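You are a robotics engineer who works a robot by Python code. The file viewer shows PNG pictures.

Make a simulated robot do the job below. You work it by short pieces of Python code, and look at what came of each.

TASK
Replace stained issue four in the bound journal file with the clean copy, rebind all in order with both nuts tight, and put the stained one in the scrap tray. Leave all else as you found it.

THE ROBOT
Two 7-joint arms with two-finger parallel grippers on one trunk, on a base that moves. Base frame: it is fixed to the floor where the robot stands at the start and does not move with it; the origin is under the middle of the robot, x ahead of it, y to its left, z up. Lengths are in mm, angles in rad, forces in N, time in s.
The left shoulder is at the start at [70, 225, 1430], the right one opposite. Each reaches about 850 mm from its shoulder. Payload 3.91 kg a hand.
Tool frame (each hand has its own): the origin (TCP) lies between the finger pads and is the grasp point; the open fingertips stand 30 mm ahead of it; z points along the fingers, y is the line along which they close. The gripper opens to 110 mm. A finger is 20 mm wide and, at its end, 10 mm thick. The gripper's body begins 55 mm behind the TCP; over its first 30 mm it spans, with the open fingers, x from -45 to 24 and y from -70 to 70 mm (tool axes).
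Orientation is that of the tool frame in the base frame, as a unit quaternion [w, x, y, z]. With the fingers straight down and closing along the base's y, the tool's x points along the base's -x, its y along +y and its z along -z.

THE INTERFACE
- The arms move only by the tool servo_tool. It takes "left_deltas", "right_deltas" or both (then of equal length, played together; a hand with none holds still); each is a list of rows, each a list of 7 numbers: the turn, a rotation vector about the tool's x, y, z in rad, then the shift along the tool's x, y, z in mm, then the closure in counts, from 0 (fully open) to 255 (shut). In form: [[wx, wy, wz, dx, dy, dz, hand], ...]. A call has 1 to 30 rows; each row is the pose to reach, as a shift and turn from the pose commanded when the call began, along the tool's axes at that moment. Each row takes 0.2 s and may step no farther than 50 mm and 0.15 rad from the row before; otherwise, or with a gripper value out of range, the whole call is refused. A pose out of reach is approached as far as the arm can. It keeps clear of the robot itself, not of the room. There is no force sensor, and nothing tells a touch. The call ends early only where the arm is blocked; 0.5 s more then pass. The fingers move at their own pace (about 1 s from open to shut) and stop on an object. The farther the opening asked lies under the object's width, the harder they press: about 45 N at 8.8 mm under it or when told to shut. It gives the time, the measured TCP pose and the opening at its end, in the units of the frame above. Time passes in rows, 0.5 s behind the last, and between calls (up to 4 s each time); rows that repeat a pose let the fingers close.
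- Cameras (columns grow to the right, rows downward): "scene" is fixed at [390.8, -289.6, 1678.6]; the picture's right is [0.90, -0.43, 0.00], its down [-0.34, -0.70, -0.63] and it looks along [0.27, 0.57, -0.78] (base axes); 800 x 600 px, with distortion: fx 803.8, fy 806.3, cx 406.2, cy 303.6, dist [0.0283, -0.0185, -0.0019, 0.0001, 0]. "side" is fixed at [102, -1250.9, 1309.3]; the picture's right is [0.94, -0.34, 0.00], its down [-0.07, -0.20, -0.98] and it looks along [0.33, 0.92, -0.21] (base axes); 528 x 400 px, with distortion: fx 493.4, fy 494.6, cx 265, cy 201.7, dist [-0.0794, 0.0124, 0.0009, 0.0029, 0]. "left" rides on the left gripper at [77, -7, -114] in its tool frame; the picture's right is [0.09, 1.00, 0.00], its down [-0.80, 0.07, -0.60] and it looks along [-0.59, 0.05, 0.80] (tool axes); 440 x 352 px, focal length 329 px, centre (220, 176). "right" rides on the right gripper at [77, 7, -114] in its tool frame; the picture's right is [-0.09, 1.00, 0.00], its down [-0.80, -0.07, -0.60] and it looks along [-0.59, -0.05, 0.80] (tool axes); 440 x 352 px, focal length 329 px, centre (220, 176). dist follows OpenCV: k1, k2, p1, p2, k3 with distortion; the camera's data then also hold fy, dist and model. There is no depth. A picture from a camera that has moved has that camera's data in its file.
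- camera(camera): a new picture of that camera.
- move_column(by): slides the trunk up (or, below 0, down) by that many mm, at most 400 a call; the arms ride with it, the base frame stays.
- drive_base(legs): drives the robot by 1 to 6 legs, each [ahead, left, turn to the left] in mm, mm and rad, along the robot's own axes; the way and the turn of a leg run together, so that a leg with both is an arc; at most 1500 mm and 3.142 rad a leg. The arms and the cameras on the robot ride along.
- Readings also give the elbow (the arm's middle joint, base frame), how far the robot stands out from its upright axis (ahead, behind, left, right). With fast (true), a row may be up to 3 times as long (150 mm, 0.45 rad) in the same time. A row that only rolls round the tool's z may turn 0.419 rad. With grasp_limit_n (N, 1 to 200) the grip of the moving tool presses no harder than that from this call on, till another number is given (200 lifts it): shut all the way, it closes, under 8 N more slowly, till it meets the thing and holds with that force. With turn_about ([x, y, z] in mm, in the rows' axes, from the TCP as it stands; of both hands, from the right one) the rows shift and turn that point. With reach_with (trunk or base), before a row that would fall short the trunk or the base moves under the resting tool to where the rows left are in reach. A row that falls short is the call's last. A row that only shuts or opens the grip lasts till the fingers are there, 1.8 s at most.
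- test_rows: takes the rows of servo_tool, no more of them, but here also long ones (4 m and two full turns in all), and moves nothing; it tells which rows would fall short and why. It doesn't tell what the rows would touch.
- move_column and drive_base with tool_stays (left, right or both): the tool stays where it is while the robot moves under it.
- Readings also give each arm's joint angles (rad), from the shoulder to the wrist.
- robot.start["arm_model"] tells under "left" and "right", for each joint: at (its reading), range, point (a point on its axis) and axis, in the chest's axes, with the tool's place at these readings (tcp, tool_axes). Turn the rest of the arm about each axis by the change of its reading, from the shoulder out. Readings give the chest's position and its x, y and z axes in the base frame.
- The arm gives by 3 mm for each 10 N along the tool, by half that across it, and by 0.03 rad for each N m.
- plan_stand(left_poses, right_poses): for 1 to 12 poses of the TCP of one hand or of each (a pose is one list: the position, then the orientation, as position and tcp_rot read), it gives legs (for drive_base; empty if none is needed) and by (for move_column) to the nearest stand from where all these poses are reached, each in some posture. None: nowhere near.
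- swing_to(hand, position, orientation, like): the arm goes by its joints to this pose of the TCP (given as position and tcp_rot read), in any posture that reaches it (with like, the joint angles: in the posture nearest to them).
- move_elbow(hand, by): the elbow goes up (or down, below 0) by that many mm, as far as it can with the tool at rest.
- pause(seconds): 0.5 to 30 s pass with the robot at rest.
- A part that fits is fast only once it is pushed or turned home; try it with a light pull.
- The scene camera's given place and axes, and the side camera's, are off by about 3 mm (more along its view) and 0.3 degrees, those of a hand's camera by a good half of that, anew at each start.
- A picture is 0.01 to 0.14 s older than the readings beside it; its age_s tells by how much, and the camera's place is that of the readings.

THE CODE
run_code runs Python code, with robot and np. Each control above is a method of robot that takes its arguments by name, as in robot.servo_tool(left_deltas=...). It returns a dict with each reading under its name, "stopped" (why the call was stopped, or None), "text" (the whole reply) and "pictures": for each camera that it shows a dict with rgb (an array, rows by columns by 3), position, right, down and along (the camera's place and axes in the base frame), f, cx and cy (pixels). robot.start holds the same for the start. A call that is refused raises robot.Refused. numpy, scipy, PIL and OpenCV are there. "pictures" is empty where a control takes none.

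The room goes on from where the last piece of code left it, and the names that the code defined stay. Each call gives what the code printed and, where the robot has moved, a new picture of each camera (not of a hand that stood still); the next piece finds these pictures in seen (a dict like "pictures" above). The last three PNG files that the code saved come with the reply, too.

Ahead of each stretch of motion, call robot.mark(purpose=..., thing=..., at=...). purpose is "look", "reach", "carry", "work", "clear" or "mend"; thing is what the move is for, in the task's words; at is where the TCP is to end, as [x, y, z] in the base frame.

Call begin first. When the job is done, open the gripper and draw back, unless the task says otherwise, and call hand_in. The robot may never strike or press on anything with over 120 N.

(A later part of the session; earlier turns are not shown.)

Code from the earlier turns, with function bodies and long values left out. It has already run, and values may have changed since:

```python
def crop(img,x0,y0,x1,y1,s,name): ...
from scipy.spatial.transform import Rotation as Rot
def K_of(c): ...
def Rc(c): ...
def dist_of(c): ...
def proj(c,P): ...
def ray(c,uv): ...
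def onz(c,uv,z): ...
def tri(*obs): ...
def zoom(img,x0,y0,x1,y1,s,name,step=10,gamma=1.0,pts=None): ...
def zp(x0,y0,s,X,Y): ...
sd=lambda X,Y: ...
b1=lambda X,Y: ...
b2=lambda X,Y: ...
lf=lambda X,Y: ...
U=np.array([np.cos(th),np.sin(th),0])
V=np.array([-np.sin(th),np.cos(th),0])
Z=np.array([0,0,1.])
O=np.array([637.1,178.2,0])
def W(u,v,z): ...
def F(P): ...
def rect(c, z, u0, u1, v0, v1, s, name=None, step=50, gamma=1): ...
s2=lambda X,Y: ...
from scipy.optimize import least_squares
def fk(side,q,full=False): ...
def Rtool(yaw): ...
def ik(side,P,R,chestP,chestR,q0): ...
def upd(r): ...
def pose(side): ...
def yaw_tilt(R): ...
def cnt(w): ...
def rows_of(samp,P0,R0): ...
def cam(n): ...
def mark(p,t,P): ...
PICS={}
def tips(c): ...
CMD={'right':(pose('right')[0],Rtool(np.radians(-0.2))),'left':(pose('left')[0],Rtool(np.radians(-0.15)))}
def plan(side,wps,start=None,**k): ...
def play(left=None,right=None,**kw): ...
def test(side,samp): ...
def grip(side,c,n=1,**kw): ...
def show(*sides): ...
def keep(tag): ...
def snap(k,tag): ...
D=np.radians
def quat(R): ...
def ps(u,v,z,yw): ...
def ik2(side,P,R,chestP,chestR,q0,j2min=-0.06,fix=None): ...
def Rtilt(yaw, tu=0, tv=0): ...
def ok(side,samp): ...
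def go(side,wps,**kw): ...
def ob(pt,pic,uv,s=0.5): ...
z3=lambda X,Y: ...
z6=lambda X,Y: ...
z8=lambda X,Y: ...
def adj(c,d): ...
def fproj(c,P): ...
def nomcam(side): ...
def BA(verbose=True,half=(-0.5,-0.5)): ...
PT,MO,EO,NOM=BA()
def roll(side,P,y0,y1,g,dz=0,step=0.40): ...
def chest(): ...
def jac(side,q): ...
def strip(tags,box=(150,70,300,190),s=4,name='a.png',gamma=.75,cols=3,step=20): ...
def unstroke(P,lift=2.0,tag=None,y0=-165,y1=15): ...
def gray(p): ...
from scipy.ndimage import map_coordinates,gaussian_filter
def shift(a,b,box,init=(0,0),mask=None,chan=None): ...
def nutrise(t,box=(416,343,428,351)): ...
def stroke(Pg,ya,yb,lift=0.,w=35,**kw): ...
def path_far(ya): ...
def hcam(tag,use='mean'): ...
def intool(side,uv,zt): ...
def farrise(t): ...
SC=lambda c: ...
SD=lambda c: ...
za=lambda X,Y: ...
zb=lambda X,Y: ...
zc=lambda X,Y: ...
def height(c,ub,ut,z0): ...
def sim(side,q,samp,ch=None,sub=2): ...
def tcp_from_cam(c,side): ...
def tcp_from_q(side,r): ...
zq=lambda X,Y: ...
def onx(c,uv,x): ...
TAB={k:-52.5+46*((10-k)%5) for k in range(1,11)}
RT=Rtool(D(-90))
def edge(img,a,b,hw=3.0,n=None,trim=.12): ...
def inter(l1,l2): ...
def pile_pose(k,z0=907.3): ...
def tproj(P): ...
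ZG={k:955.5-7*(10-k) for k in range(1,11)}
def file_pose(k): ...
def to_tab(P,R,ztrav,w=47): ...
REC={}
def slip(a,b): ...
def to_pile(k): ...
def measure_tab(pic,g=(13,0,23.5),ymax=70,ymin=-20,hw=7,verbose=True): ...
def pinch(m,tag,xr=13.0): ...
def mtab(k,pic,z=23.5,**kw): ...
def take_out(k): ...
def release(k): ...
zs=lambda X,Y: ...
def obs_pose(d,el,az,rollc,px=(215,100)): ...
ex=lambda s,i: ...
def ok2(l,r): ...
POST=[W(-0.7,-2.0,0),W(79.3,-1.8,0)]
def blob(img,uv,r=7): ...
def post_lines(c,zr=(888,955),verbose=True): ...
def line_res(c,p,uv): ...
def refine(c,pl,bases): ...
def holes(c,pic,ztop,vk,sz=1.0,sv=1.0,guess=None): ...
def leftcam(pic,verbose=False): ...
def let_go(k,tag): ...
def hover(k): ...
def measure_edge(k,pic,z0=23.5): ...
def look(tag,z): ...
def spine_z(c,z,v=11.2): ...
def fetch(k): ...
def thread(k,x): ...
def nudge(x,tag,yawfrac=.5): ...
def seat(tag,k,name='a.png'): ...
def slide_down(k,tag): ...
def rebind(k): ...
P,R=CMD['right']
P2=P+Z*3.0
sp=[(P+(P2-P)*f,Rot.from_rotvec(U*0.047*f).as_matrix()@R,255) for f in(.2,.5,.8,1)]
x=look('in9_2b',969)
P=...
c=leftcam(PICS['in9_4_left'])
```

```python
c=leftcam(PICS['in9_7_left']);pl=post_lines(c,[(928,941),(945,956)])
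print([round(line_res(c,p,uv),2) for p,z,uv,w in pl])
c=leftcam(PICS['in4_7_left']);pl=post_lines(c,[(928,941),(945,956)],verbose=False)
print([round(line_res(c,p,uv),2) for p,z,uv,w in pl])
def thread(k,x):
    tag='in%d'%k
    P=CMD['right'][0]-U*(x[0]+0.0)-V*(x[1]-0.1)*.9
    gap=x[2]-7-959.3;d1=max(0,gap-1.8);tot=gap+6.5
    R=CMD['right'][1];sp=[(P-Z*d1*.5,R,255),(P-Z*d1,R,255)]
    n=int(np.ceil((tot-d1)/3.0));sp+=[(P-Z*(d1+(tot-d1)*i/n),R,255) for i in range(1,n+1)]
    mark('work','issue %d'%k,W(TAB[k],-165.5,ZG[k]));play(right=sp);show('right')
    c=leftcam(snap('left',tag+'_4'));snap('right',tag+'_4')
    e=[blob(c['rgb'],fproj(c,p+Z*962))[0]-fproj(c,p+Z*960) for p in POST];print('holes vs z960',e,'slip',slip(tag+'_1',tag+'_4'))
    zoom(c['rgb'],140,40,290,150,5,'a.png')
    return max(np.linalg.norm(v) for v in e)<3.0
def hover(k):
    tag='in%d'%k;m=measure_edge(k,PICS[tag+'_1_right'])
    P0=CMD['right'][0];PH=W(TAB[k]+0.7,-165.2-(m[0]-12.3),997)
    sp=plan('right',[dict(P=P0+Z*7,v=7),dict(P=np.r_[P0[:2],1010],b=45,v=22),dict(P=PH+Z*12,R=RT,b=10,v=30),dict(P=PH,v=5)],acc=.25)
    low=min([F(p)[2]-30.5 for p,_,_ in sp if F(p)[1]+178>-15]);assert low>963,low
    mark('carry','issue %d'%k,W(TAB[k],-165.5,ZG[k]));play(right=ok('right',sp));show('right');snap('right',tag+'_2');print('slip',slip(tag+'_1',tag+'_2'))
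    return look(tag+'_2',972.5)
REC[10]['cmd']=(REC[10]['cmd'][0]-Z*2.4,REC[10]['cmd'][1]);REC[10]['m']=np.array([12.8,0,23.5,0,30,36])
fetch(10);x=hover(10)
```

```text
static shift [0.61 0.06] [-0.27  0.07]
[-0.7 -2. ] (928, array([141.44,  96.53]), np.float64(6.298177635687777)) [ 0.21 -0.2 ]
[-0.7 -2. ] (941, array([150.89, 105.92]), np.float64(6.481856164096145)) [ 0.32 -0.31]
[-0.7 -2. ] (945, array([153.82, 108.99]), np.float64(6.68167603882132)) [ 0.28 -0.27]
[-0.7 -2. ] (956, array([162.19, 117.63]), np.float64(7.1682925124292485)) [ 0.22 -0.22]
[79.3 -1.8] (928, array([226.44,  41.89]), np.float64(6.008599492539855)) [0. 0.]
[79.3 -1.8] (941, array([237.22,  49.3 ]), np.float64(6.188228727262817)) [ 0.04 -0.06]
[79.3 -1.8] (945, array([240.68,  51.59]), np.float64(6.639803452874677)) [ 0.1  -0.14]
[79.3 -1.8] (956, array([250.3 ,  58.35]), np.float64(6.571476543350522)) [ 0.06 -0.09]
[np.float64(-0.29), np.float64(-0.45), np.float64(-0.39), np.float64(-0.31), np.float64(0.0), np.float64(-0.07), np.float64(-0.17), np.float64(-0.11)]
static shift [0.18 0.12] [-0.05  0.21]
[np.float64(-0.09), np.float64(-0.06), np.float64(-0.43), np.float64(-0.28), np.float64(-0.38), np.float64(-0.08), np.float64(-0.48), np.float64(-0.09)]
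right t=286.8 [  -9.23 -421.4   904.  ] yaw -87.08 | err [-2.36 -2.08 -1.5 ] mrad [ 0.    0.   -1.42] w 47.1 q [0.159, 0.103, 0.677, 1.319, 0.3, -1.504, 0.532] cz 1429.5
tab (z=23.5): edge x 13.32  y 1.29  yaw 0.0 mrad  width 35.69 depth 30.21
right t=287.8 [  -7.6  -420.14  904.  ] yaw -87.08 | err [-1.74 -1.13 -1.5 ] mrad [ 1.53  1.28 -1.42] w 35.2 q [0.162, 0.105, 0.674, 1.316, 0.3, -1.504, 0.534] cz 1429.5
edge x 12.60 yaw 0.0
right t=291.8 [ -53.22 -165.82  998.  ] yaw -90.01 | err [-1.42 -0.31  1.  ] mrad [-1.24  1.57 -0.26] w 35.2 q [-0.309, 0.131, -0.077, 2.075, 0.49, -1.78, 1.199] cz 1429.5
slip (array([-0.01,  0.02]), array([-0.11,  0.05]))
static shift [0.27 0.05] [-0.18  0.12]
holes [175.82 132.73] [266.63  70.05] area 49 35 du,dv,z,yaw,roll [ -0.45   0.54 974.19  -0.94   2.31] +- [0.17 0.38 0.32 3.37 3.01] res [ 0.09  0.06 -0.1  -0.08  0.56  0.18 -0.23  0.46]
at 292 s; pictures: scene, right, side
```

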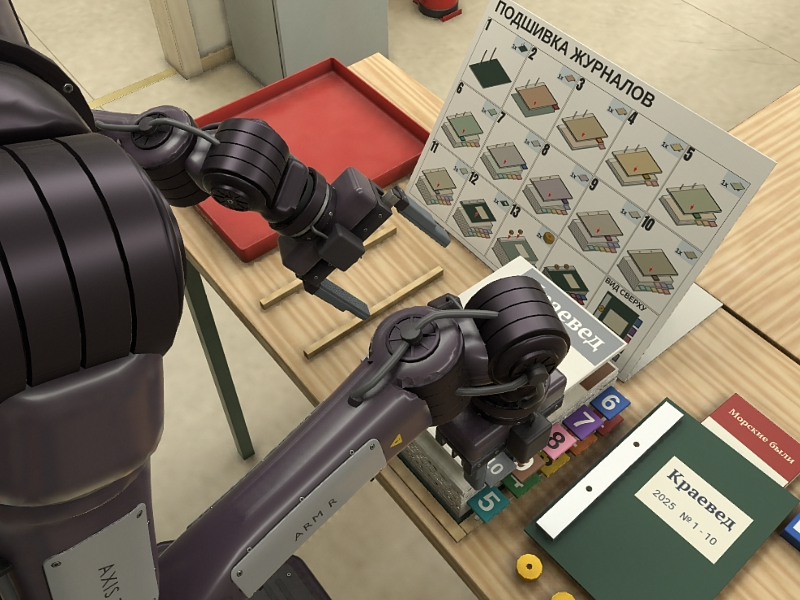

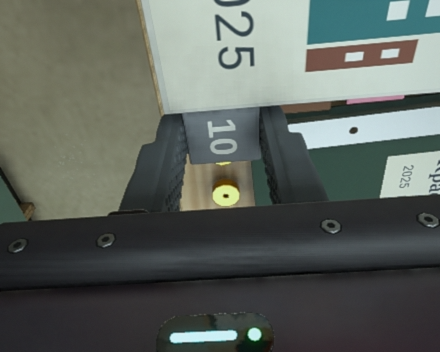

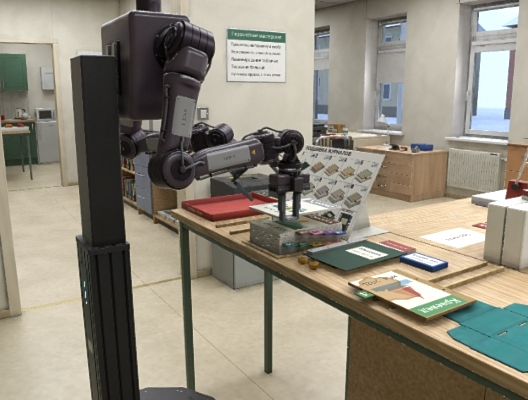

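```python
x[0]-=0.15
if thread(10,x):
    slide_down(10,'in10');let_go(10,'in10');seat('in10_7_left',10,'b.png')
```

```text
right t=293.0 [ -53.27 -165.6   982.1 ] yaw -90.01 | err [-2.07  0.3  -0.51] mrad [-1.24  1.57 -0.26] w 35.2 q [-0.314, 0.106, -0.068, 2.037, 0.492, -1.737, 1.178] cz 1429.5
static shift [0.14 0.28] [-0.18  0.15]
holes vs z960 [array([-1.78, -0.93]), array([-1.19, -0.88])] slip (array([-0.01,  0.01]), array([-0.04,  0.09]))
edge x 12.60 yaw 0.0
right t=294.1 [ -53.14 -166.76  957.5 ] yaw -90.01 | err [-0.64 -0.46  1.1 ] mrad [16.85 -1.96 -0.26] w 35.3 q [-0.321, 0.033, -0.023, 1.974, 0.489, -1.656, 1.114] cz 1429.5
slip (array([-0.02,  0.17]), array([0.64, 2.48]))
settle (array([ 3.28, -5.4 ]), array([ 3.04, -6.  ]))
tab (z=23.5): edge x 15.06  y 1.37  yaw -3.2 mrad  width 35.34 depth 29.94
static shift [0.59 0.03] [-0.09 -0.01]
10 spine top [930.38 930.94] nominal 932.3
at 295 s; pictures: scene, right, side, a.png, b.png
```

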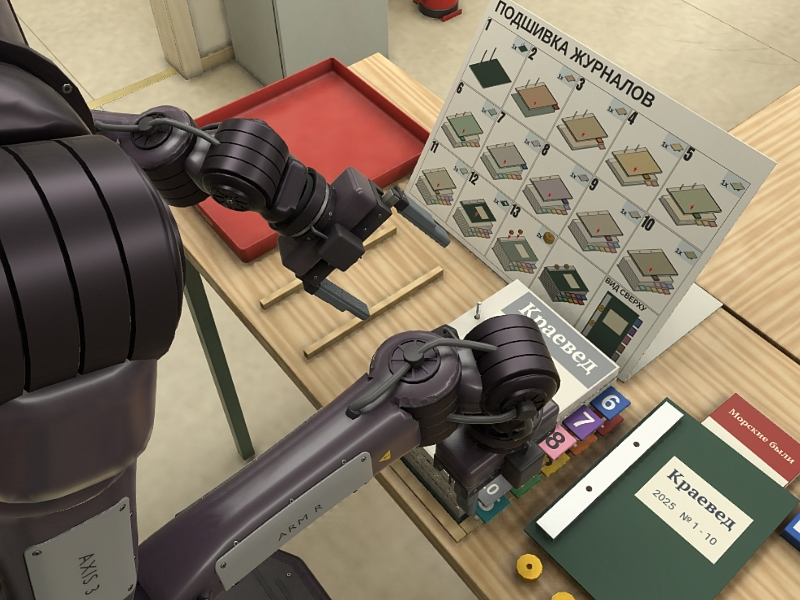

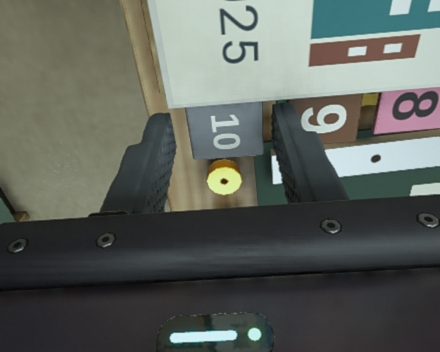

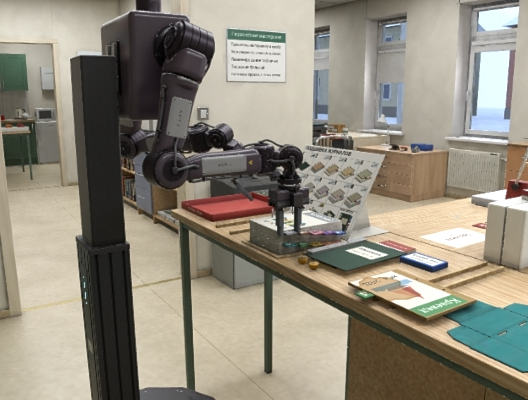

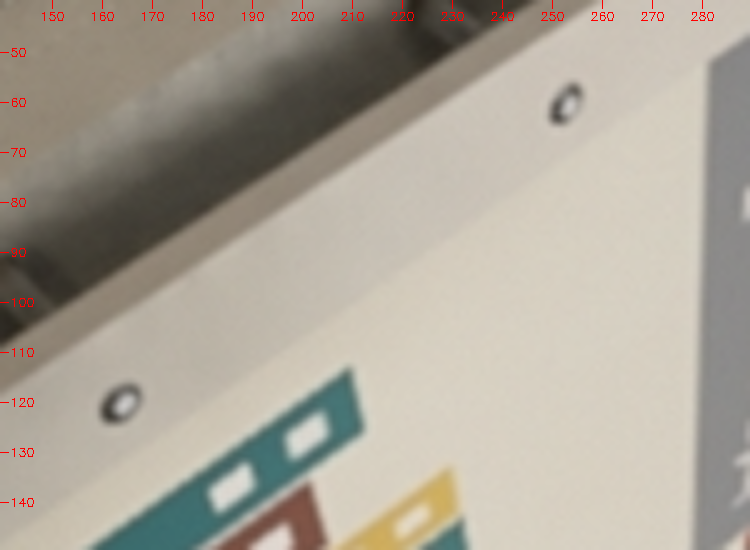

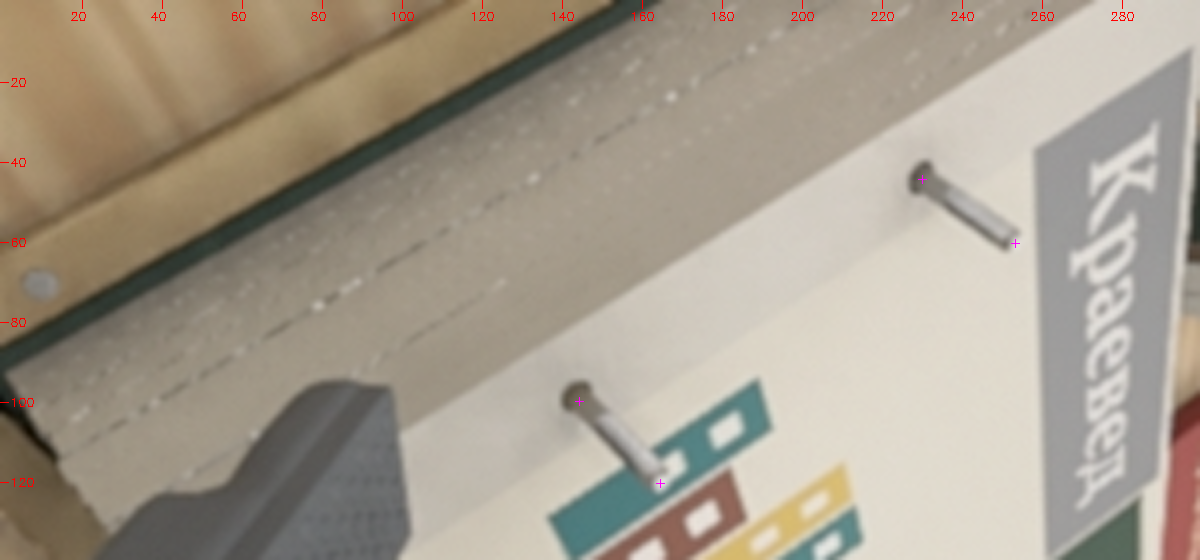

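```python
keep('aa');s=SC(PICS['aa_scene'])
hb=[F(onz(s,blob(s['rgb'],g,5)[0],885.5)) for g in((588.5,488.5),(636,444))];print(hb)
cen=(hb[0]+hb[1])/2;ang=np.arctan2(hb[1][1]-hb[0][1],hb[1][0]-hb[0][0]);print(cen,np.degrees(ang))
PCg=W(cen[0]+1.2,cen[1],908.3);RCg=Rtool(D(-180)+ang)
PO2,RO2=obs_pose(330,D(38),D(27),D(38),px=(215,95))
P0=CMD['right'][0]
spr=plan('right',[dict(P=P0+Z*14,v=16,g=cnt(47)),dict(P=np.r_[P0[:2],992],R=Rtool(D(-98)),b=20,g=cnt(34)),dict(P=np.r_[PCg[:2],990],R=Rtool(D(-172)),b=20,wr=.14),dict(P=PCg+Z*16,R=RCg,v=24),dict(P=PCg+Z*12,v=8)])
spl=plan('left',[dict(P=PO2,R=RO2,v=25)])
if ok2(spl,spr):
    mark('reach','cover',PCg);play(left=spl,right=spr);show()
    c=snap('right','cv0');c2=snap('left','cv0')
    zoom(c['rgb'],130,0,330,215,4,'a.png',gamma=.7)
    c2=adj(c2,MO['left']);zoom(c2['rgb'],130,30,310,150,7,'b.png',gamma=.9,pts=fproj(c2,[p+Z*z for p in POST for z in(932,959.3)]))
```

```text
[array([  44.13, -222.59,  885.5 ]), array([ 124.17, -218.82,  885.5 ])]
[  84.15 -220.7   885.5 ] 2.694157692671195
every row is in reach
left t=299.4 [ -44.11  119.39 1101.7 ] yaw -114.02 | err [-0.22  1.03  0.92] mrad [ 1.53 -0.18 -3.27] w 109.9 q [-0.248, 0.515, -0.572, 2.379, -0.333, -1.127, -0.757] cz 1429.5
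right t=299.4 [  83.82 -221.71  920.7 ] yaw -177.27 | err [-1.53 -1.01  0.4 ] mrad [-1.81  2.18  0.71] w 34.3 q [0.244, -0.016, 0.094, 1.302, 0.918, -1.522, 2.086] cz 1429.5
at 299 s; pictures: scene, right, left, side, a.png, b.png
```

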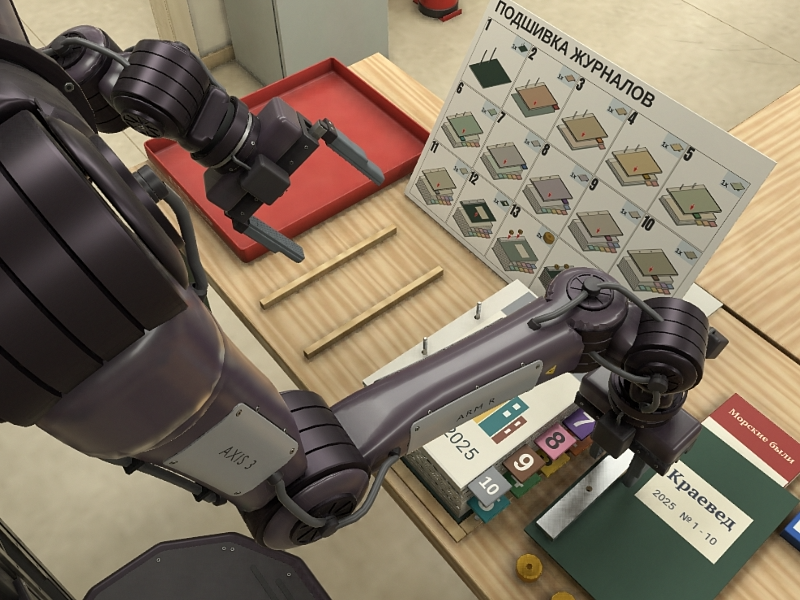

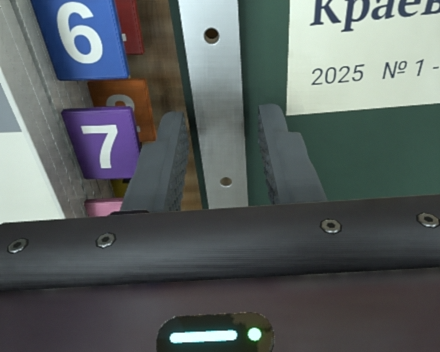

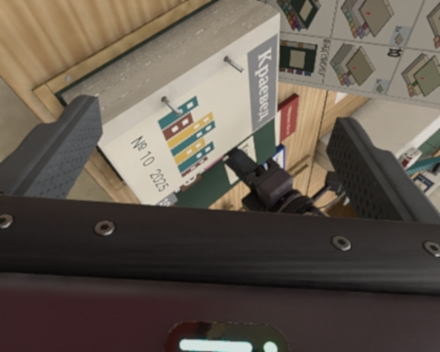

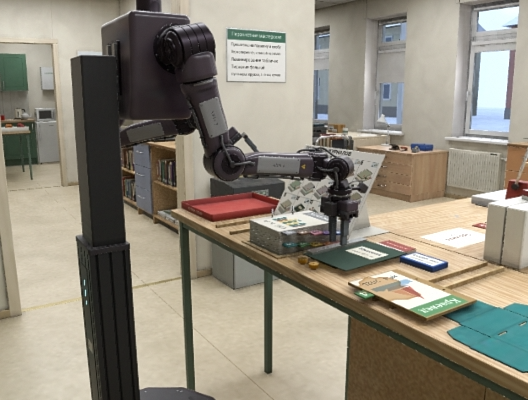

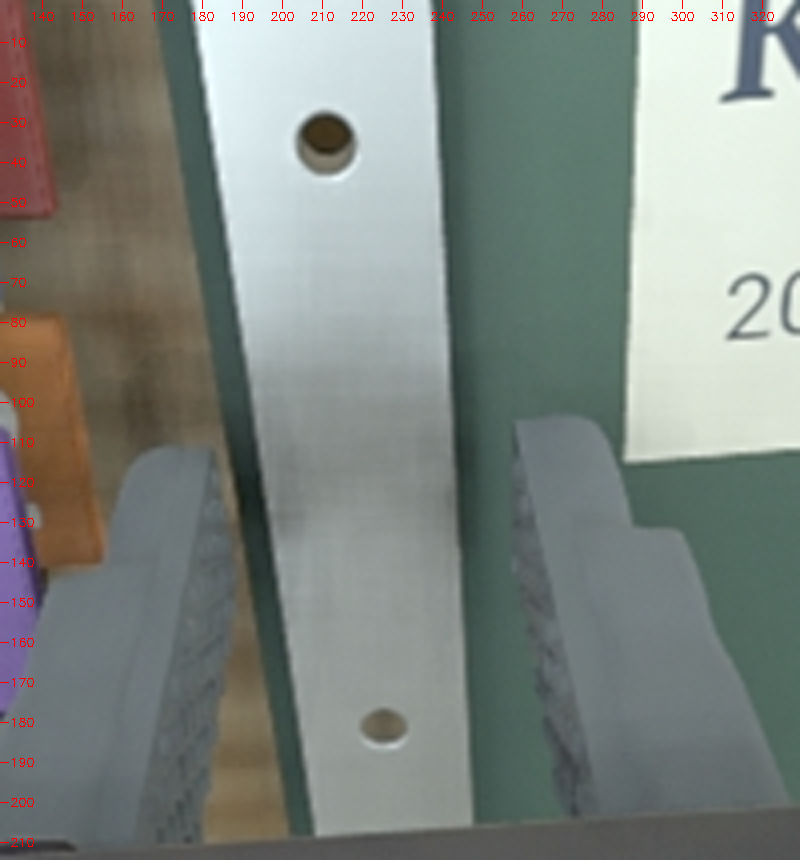

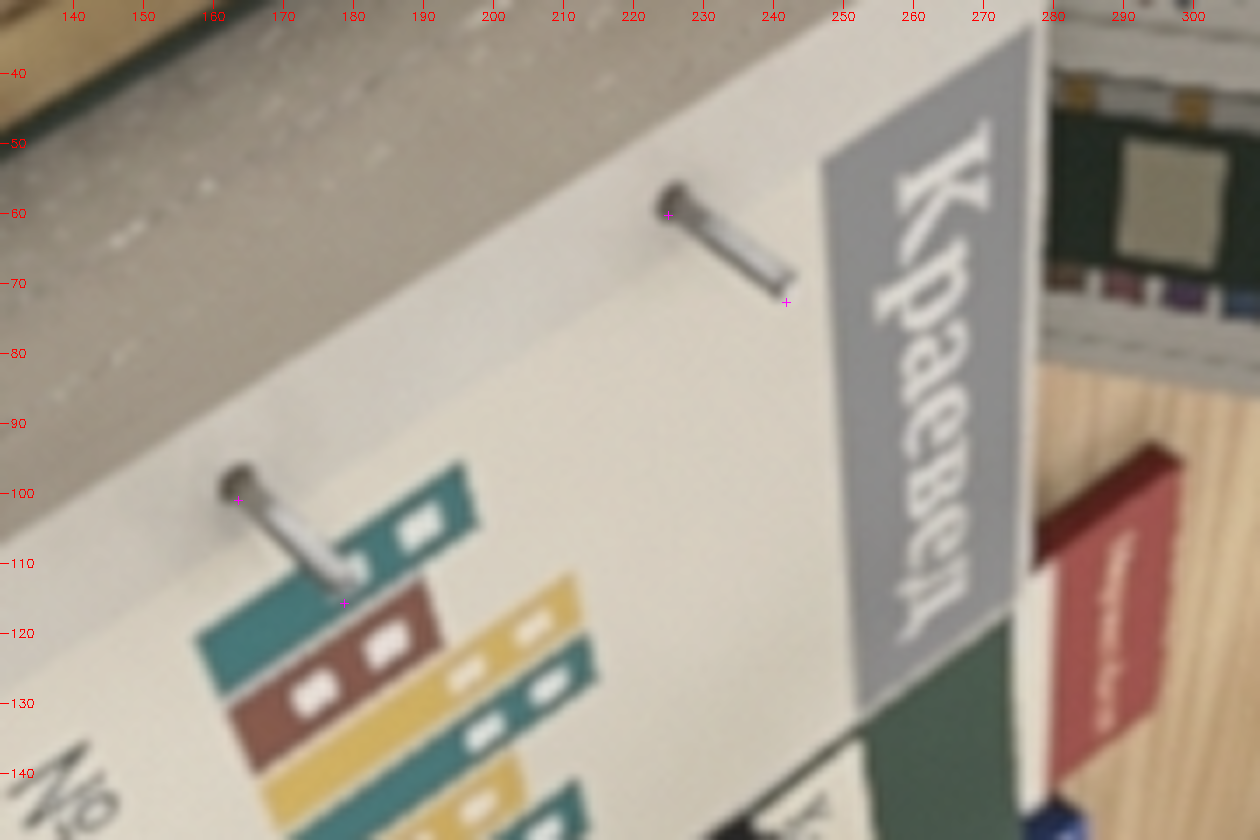

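```python
c1=leftcam(PICS['in10_7_left']);c2=adj(PICS['cv0_left'],MO['left'])
def samp(c,P):
    uv=fproj(c,P);g=gaussian_filter(c['rgb'].astype(float),(c.get('bl',.6),c.get('bl',.6),0))
    return np.stack([map_coordinates(g[...,k],[uv[:,1],uv[:,0]],order=1) for k in range(3)],-1)
zt=931.3
def patch(u0,u1,v0,v1,z=zt): 
    uu,vv=np.meshgrid(np.arange(u0,u1,.8),np.arange(v0,v1,.8));return O+uu.reshape(-1,1)*U+vv.reshape(-1,1)*V+z*Z
c1['bl']=1.0;c2['bl']=.5
pats=[(-12,25,-75,-45),(20,62,-70,-42),(-10,40,-115,-75),(105,158,-50,-12),(105,156,-140,-100)]
cor=[]
for pa in pats:
    Pp=patch(*pa);t=samp(c1,Pp);t=(t-t.mean(0)).ravel();ctr=Pp.mean(0)
    def f(s):
        cc=dict(c2);cc['cx']+=s[0];cc['cy']+=s[1];w=samp(cc,Pp);w=(w-w.mean(0)).ravel();return w*(w@t)/(w@w)-t
    r=least_squares(f,[0,-1.5],diff_step=None,jac=lambda p:np.c_[(f(p+[.05,0])-f(p-[.05,0]))/.1,(f(p+[0,.05])-f(p-[0,.05]))/.1]);print(pa,r.x,np.sqrt(np.mean(r.fun**2)))
    cor.append((ctr,fproj(c2,ctr)+r.x))
cc=dict(c2);cc['cx']+=.2;cc['cy']-=1.7
pl=post_lines(cc,[(936,956)])
POST=[W(-0.55,-2.0,0),W(79.45,-1.8,0)]
def f(d):
    cc=adj(c2,d);return np.r_[[line_res(cc,POST[i//2],o[2])/.15 for i,o in enumerate(pl)],np.ravel([(fproj(cc,P)-uv)/.25 for P,uv in cor]),d/[1.5,1.5,2,4,4,4]]
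r=least_squares(f,np.zeros(6));print(r.x,r.fun);CL2=adj(c2,r.x)
zoom(CL2['rgb'],150,50,260,125,10,'b.png',gamma=.9,pts=fproj(CL2,[p+Z*z for p in POST for z in(931.3,959)]))
for zt_ in(34,35,36):
    a=intool('right',(210.9,35.3),zt_);b=intool('right',(225.4,180.9),zt_);print(a,b,np.linalg.norm(a-b))
for zt_ in(22,23,24):
    a=intool('right',(213.7,46.3),zt_);b=intool('right',(228.5,196.3),zt_);print('first grip',a,b,np.linalg.norm(a-b))
```

```text
static shift [0.59 0.03] [-0.09 -0.01]
(-12, 25, -75, -45) [ 0.27 -1.47] 3.420816282023208
(20, 62, -70, -42) [ 0.24 -1.37] 2.2847432905302476
(-10, 40, -115, -75) [ 0.25 -1.27] 5.072034548434031
(105, 158, -50, -12) [ 0.66 -1.52] 4.030148427439044
(105, 156, -140, -100) [ 0.42 -0.94] 3.7922637692992542
[-0.7 -2. ] (936, array([166.09, 101.17]), np.float64(4.9722440231422045)) [ 0.22 -0.23]
[-0.7 -2. ] (956, array([177.29, 112.  ]), np.float64(3.8862756379881427)) [ 0.23 -0.23]
[79.3 -1.8] (936, array([227.77,  60.14]), np.float64(4.399932008082371)) [ 0.15 -0.21]
[79.3 -1.8] (956, array([240.29,  68.96]), np.float64(5.547309401480638)) [ 0.36 -0.49]
[-0.62  1.51  1.3  -0.28 -0.65  1.58] [-0.14  0.01  0.92 -1.22 -0.03  0.18  0.49 -0.24 -0.02  0.09 -0.09  0.02  0.13 -0.63 -0.41  1.01  0.65 -0.07 -0.16  0.39]
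[42.04 -1.23 34.  ] [-36.45  -1.18  34.  ] 78.48762502854031
[41.81 -1.28 35.  ] [-37.21  -1.23  35.  ] 79.0147456738931
[41.58 -1.33 36.  ] [-37.97  -1.27  36.  ] 79.5418663192459
first grip [40.61  0.01 22.  ] [-37.91   0.23  22.  ] 78.51858323159571
first grip [40.34 -0.03 23.  ] [-38.75   0.19  23.  ] 79.0921353030938
first grip [40.08 -0.07 24.  ] [-39.59   0.15  24.  ] 79.6656873745919
at 299 s; pictures: b.png
```

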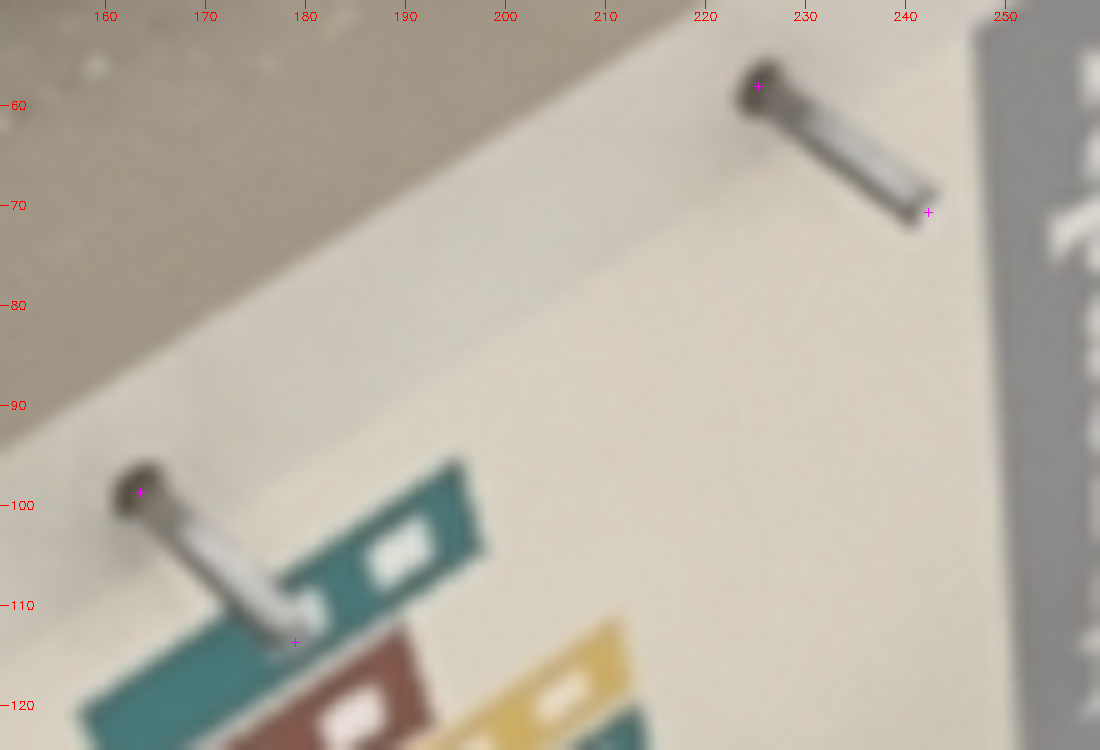

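```python
P,R=CMD['right'];Pg=P+R@np.array([1.2,-1.1,12.0])
play(right=plan('right',[dict(P=Pg,v=7)])+[(Pg,R,255)]);show('right');c=snap('right','cv1')
PH=W(39.9,-1.6,1000);RH=Rtool(D(-180))
sp=plan('right',[dict(P=Pg+Z*8,v=8),dict(P=np.r_[Pg[:2],1012],b=25,v=28),dict(P=PH+Z*12,R=RH,b=8,v=32),dict(P=PH,v=5)],acc=.35)
print([(int(F(p)[1]),int(p[2])) for p,_,_ in sp])
mark('carry','cover',W(39.9,-1.6,967.5));play(right=ok('right',sp));show()
c=snap('right','cv2');l=snap('left','cv2')
REFL2=PICS['cv0_left']
def leftcam2(pic):
    s1=shift(REFL2,pic,(30,50,110,92))[0];s3=shift(REFL2,pic,(330,4,436,95))[0];s=(s1+s3)/2
    c=dict(CL2);c['rgb']=pic['rgb'];c['cx']=CL2['cx']+s[0];c['cy']=CL2['cy']+s[1];print('static shift',s1,s3);return c
c2=leftcam2(l)
zoom(c2['rgb'],150,50,280,145,9,'b.png',gamma=.9,pts=fproj(c2,[p+Z*z for p in POST for z in(931.3,959,975.4)]))
strip(['r2_right','cv2_right'],box=(100,0,300,215),s=3,cols=2)
```

```text
right t=301.1 [  86.11 -221.12  907.3 ] yaw -177.27 | err [-0.38 -1.58 -1.  ] mrad [-1.81  2.18  0.71] w 23.4 q [0.258, -0.047, 0.14, 1.255, 0.888, -1.466, 2.08] cz 1429.3
[(-219, 914), (-219, 925), (-219, 950), (-219, 977), (-214, 1004), (-186, 1012), (-155, 1012), (-124, 1012), (-93, 1012), (-62, 1012), (-31, 1012), (-9, 1012), (-2, 1008), (-1, 1004), (-1, 1000)]
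left t=304.4 [ -43.54  120.49 1102.6 ] yaw -114.02 | err [0.35 2.13 1.82] mrad [ 1.53 -0.18 -3.27] w 109.9 q [-0.248, 0.517, -0.572, 2.379, -0.332, -1.127, -0.757] cz 1429.6
right t=304.4 [  39.22   -1.43 1000.5 ] yaw -179.92 | err [-0.68  0.17  0.5 ] mrad [-1.99  0.23  1.33] w 0.1 q [0.253, 0.145, -0.735, 1.634, 1.063, -1.885, 2.798] cz 1429.6
static shift [0.39 0.39] [-0.18  0.36]
at 304 s; pictures: scene, right, side, b.png, a.png
```

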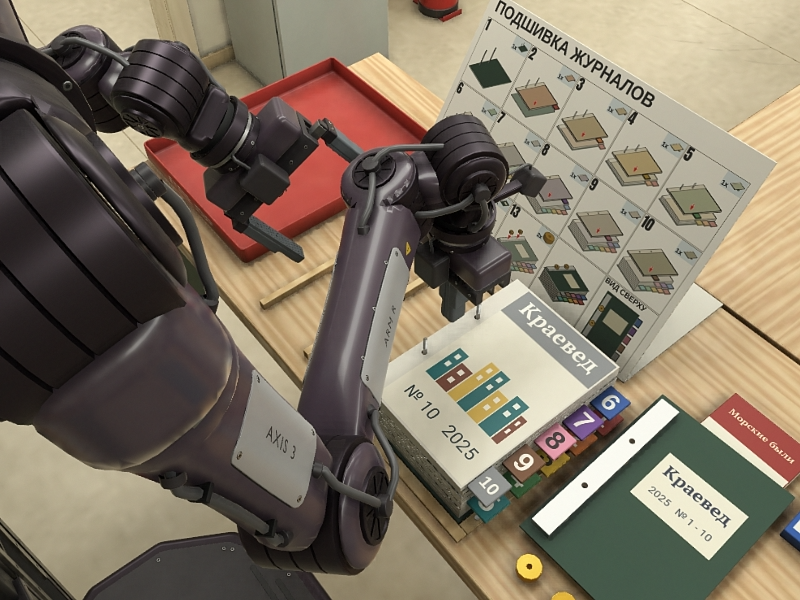

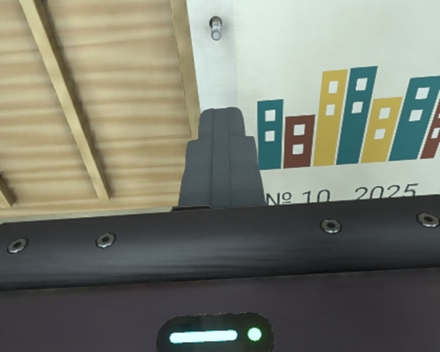

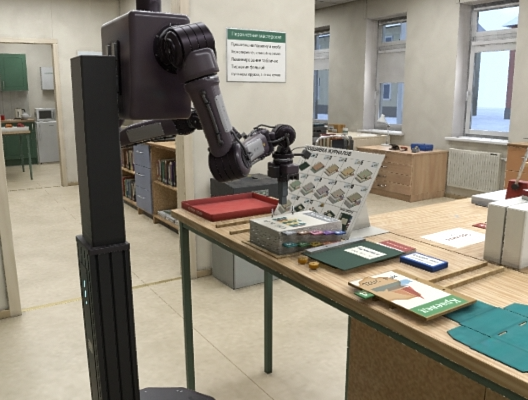

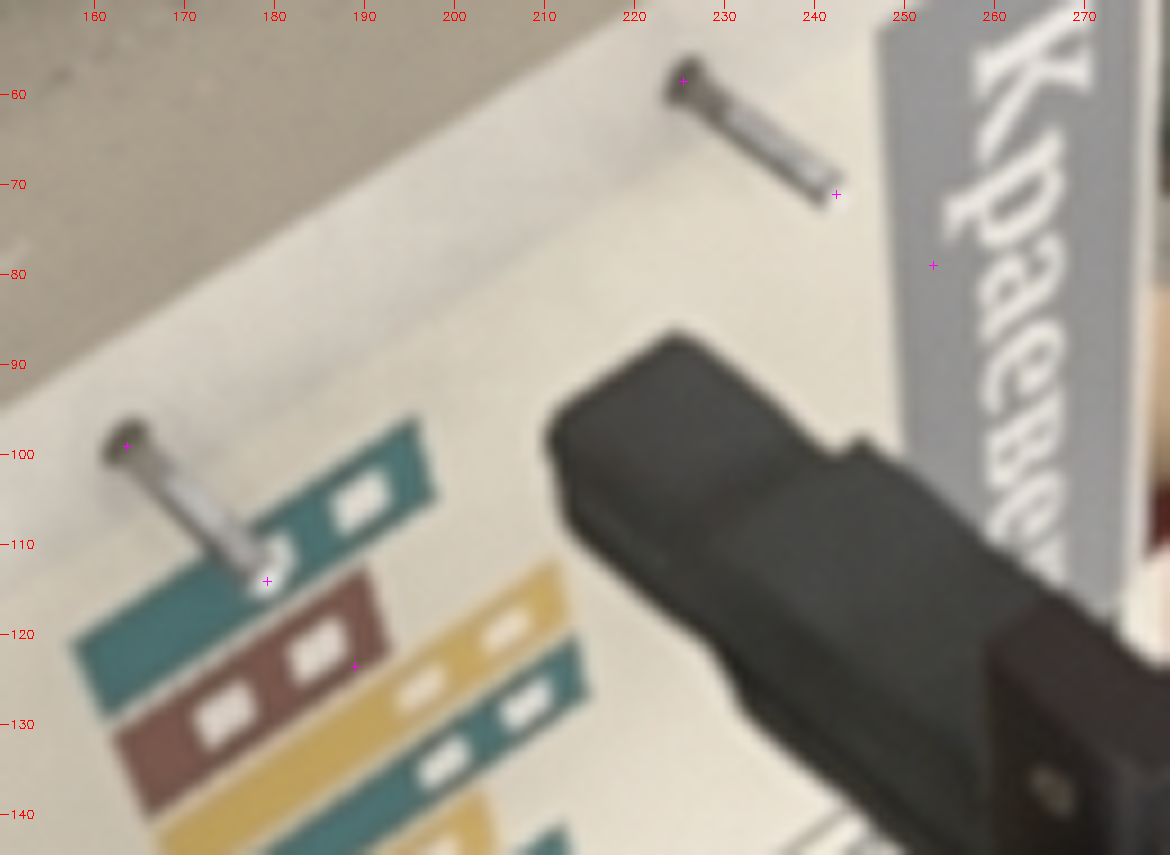

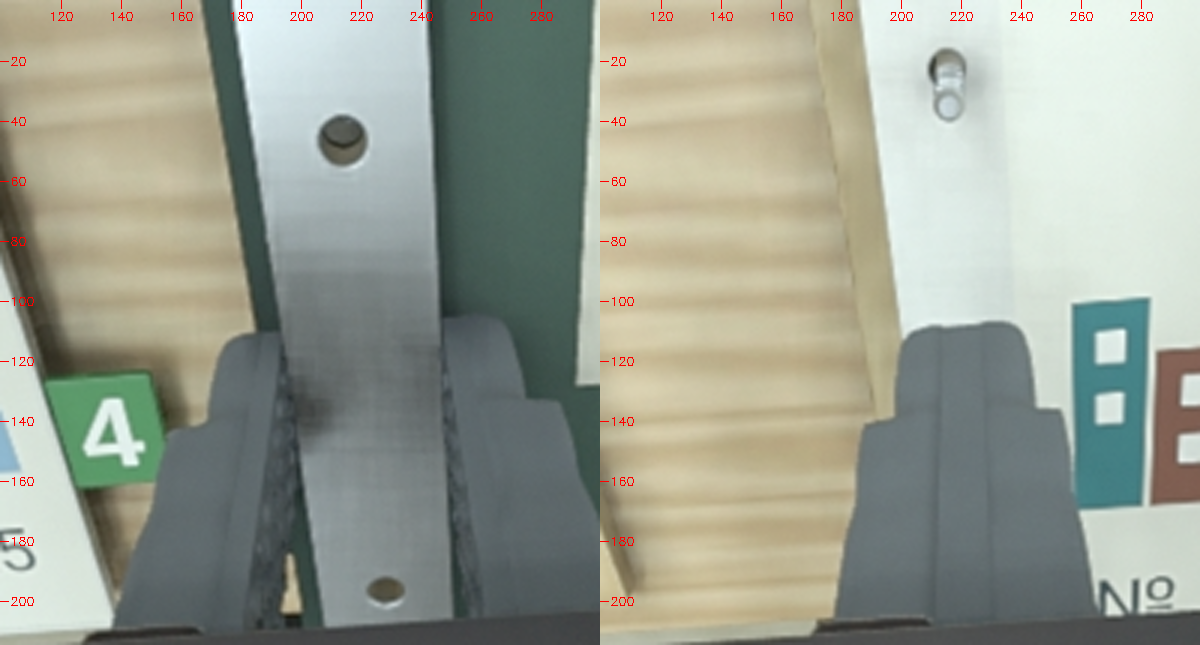

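```python
keep('bb')
strip(['r1_right','t0_right','cv0_right','cv1_right'],box=(0,0,440,215),s=1.6 if False else 2,cols=2)
s=SC(PICS['bb_scene'])
rect(s,876.5,-100,240,-430,-170,3,'b.png',step=20)
hb=[F(onz(s,blob(s['rgb'],g,5)[0],884)) for g in((584.5,485),(632,441))];print(hb)
cen=(hb[0]+hb[1])/2;ang=np.arctan2(hb[1][1]-hb[0][1],hb[1][0]-hb[0][0]);print(cen,np.degrees(ang))
strip(['aa_side','bb_side'],box=(290,220,450,285),s=8,cols=1,name='c.png',step=10,gamma=.9)
```

```text
[array([  44.33, -216.52,  884.  ]), array([ 124.29, -212.8 ,  884.  ])]
[  84.31 -214.66  884.  ] 2.6662066033149037
at 304 s; pictures: a.png, b.png, c.png
```

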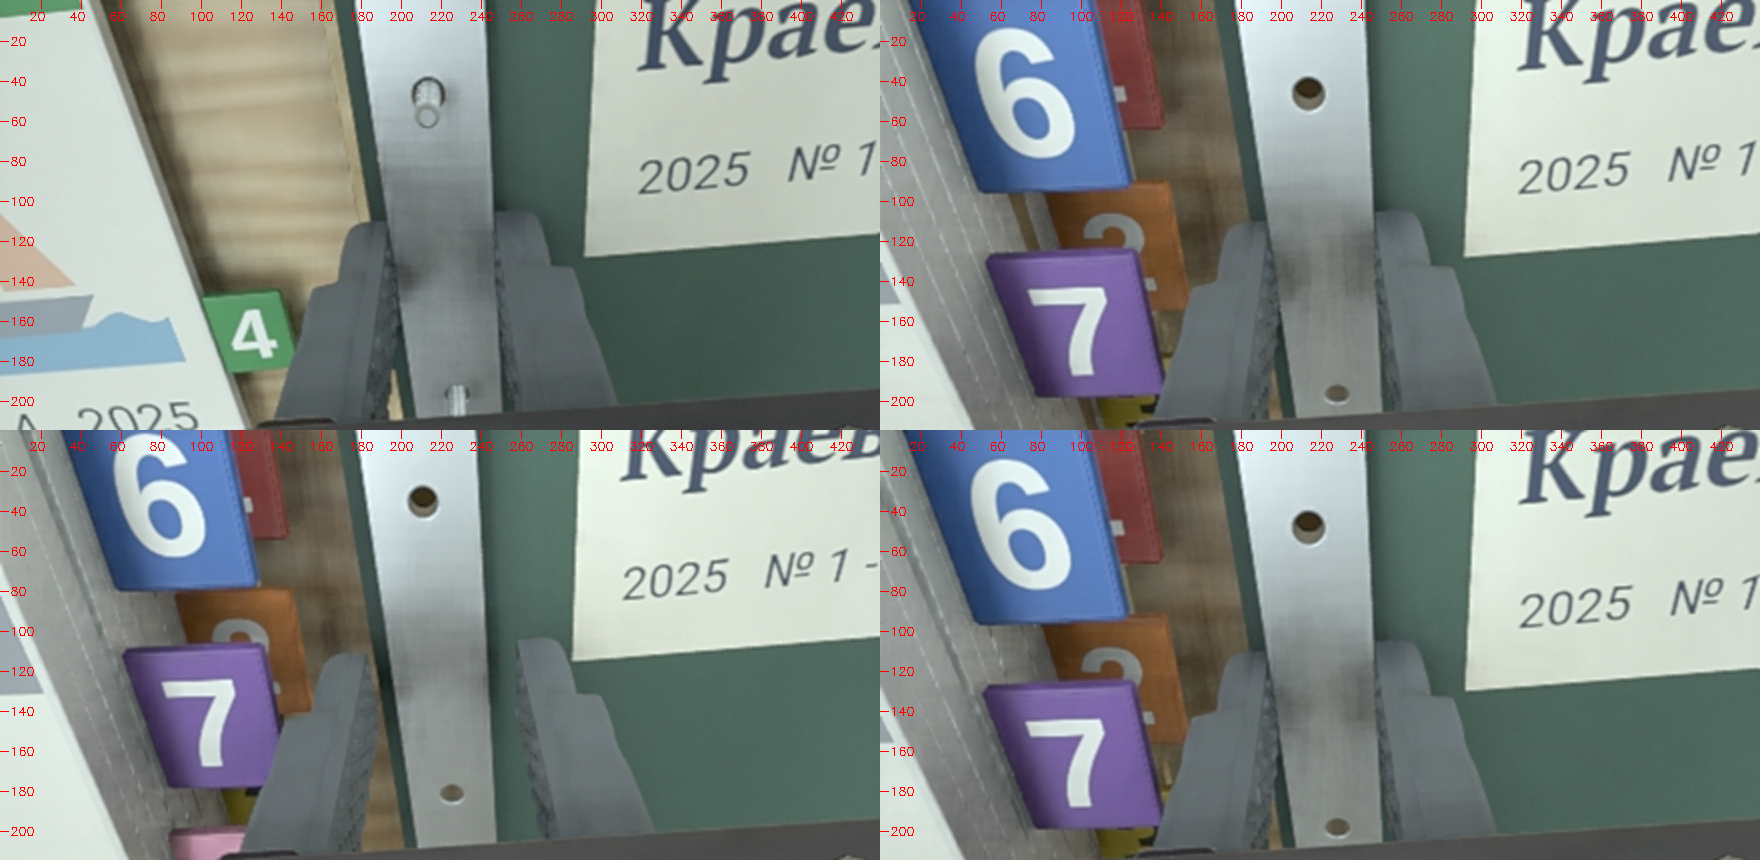

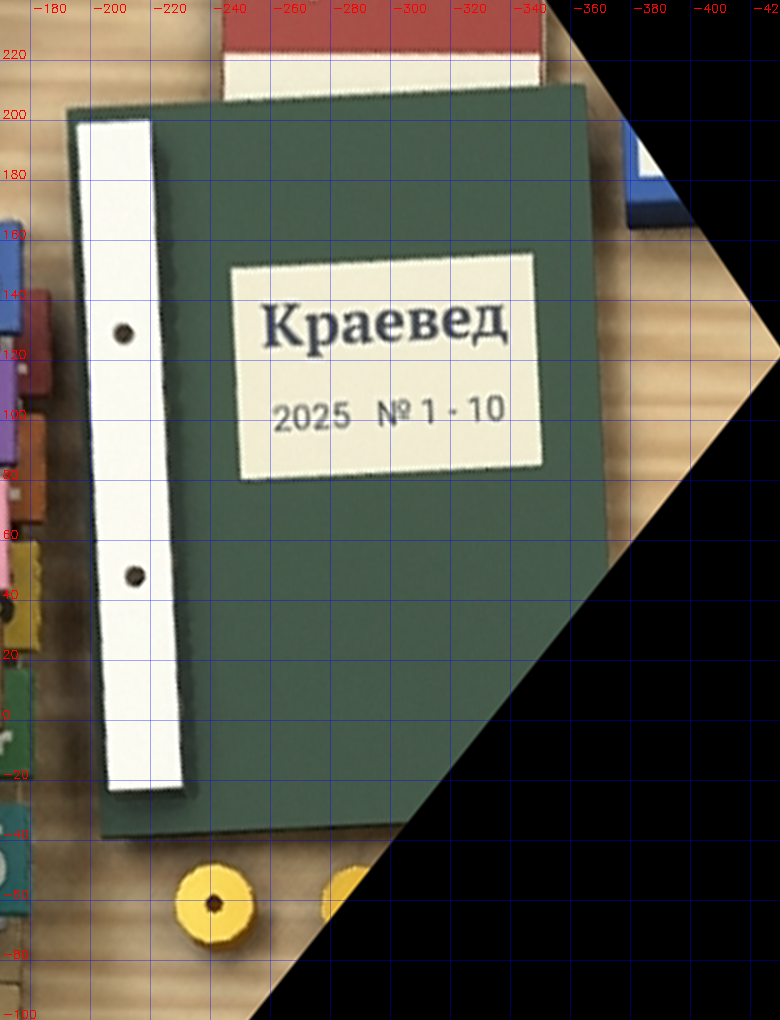

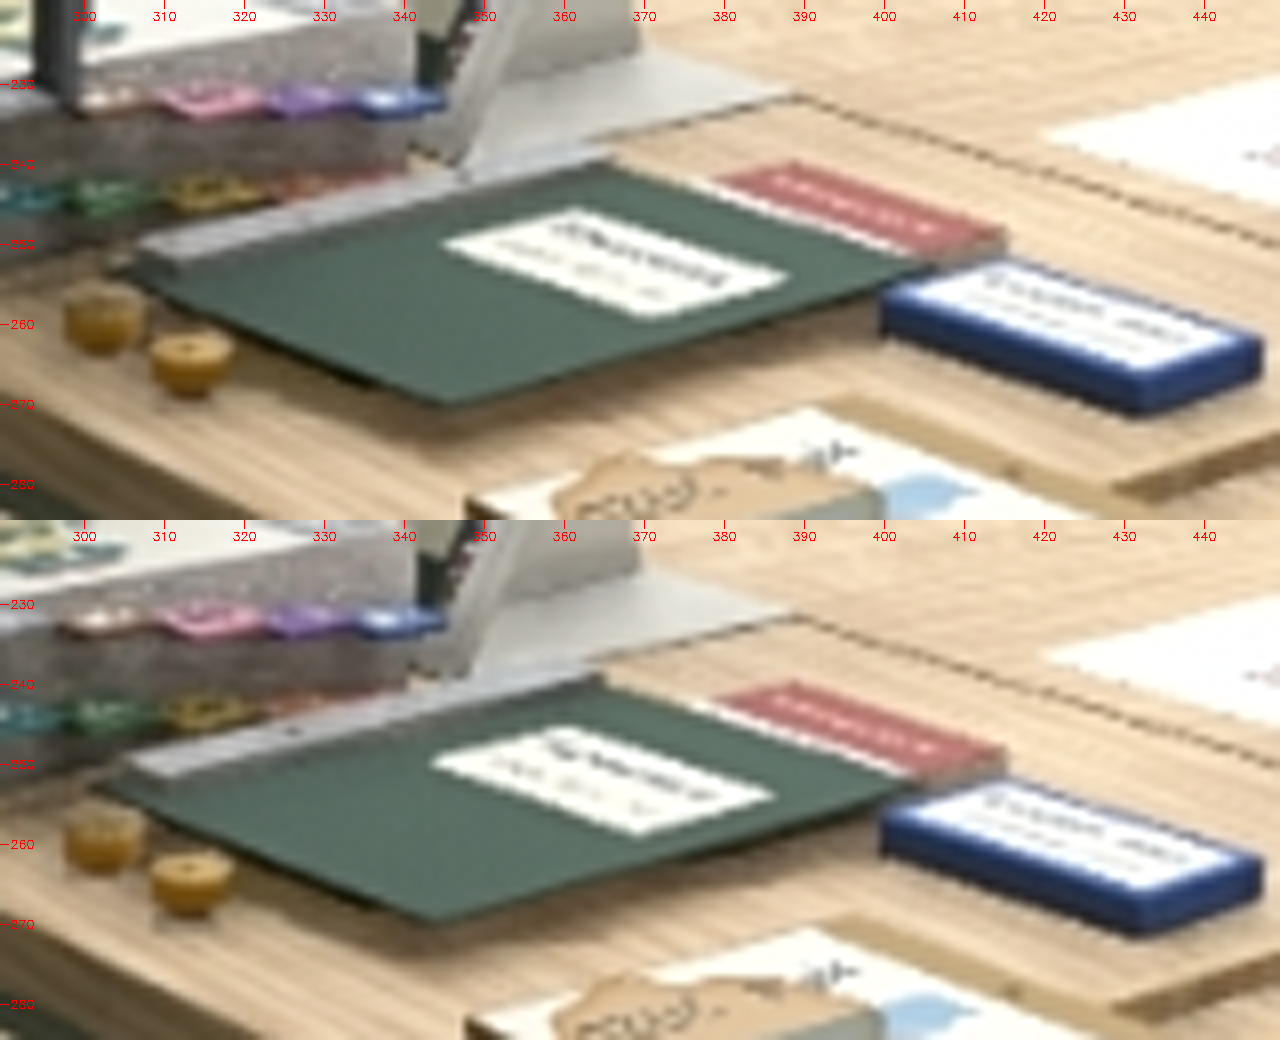

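```python
PCg=W(cen[0]+2.0,cen[1]-0.3,906.0);RCg=Rtool(D(-180)+ang)
P0=CMD['right'][0]
sp=plan('right',[dict(P=P0+Z*6-V*10,b=5,g=cnt(31)),dict(P=np.r_[PCg[:2],1000],R=RCg,b=30,v=38),dict(P=PCg+Z*50,v=24),dict(P=PCg+Z*42,v=8)])
mark('mend','cover',PCg);play(right=ok('right',sp));show('right');c=snap('right','cv3')
def bar_holes(pic,zt,g=None):
    out=[]
    for i,x in enumerate((40,-40)):
        uv=tproj([x,0,zt]) if g is None else g[i];out.append(blob(pic['rgb'],uv,11 if i==0 else 8)[0])
    zs=np.arange(zt-6,zt+6,.05);e=[abs(np.linalg.norm(intool('right',out[0],z)-intool('right',out[1],z))-80) for z in zs];z=zs[np.argmin(e)]
    a,b=intool('right',out[0],z),intool('right',out[1],z);print('holes px',out,'centre',(a+b)/2,'yaw mrad %.1f'%((a[1]-b[1])/80*1e3));return (a+b)/2
zoom(c['rgb'],60,0,330,215,4,'a.png',gamma=.7,pts=tproj([[x,0,64] for x in(40,-40)]))
```

```text
right t=306.8 [  84.28 -216.68  945.5 ] yaw -177.62 | err [-2.03 -1.72 -2.5 ] mrad [ 6.16  1.44 -5.02] w 31.1 q [0.229, 0.045, 0.009, 1.377, 0.935, -1.63, 2.143] cz 1429.6
at 307 s; pictures: scene, right, side, a.png
```

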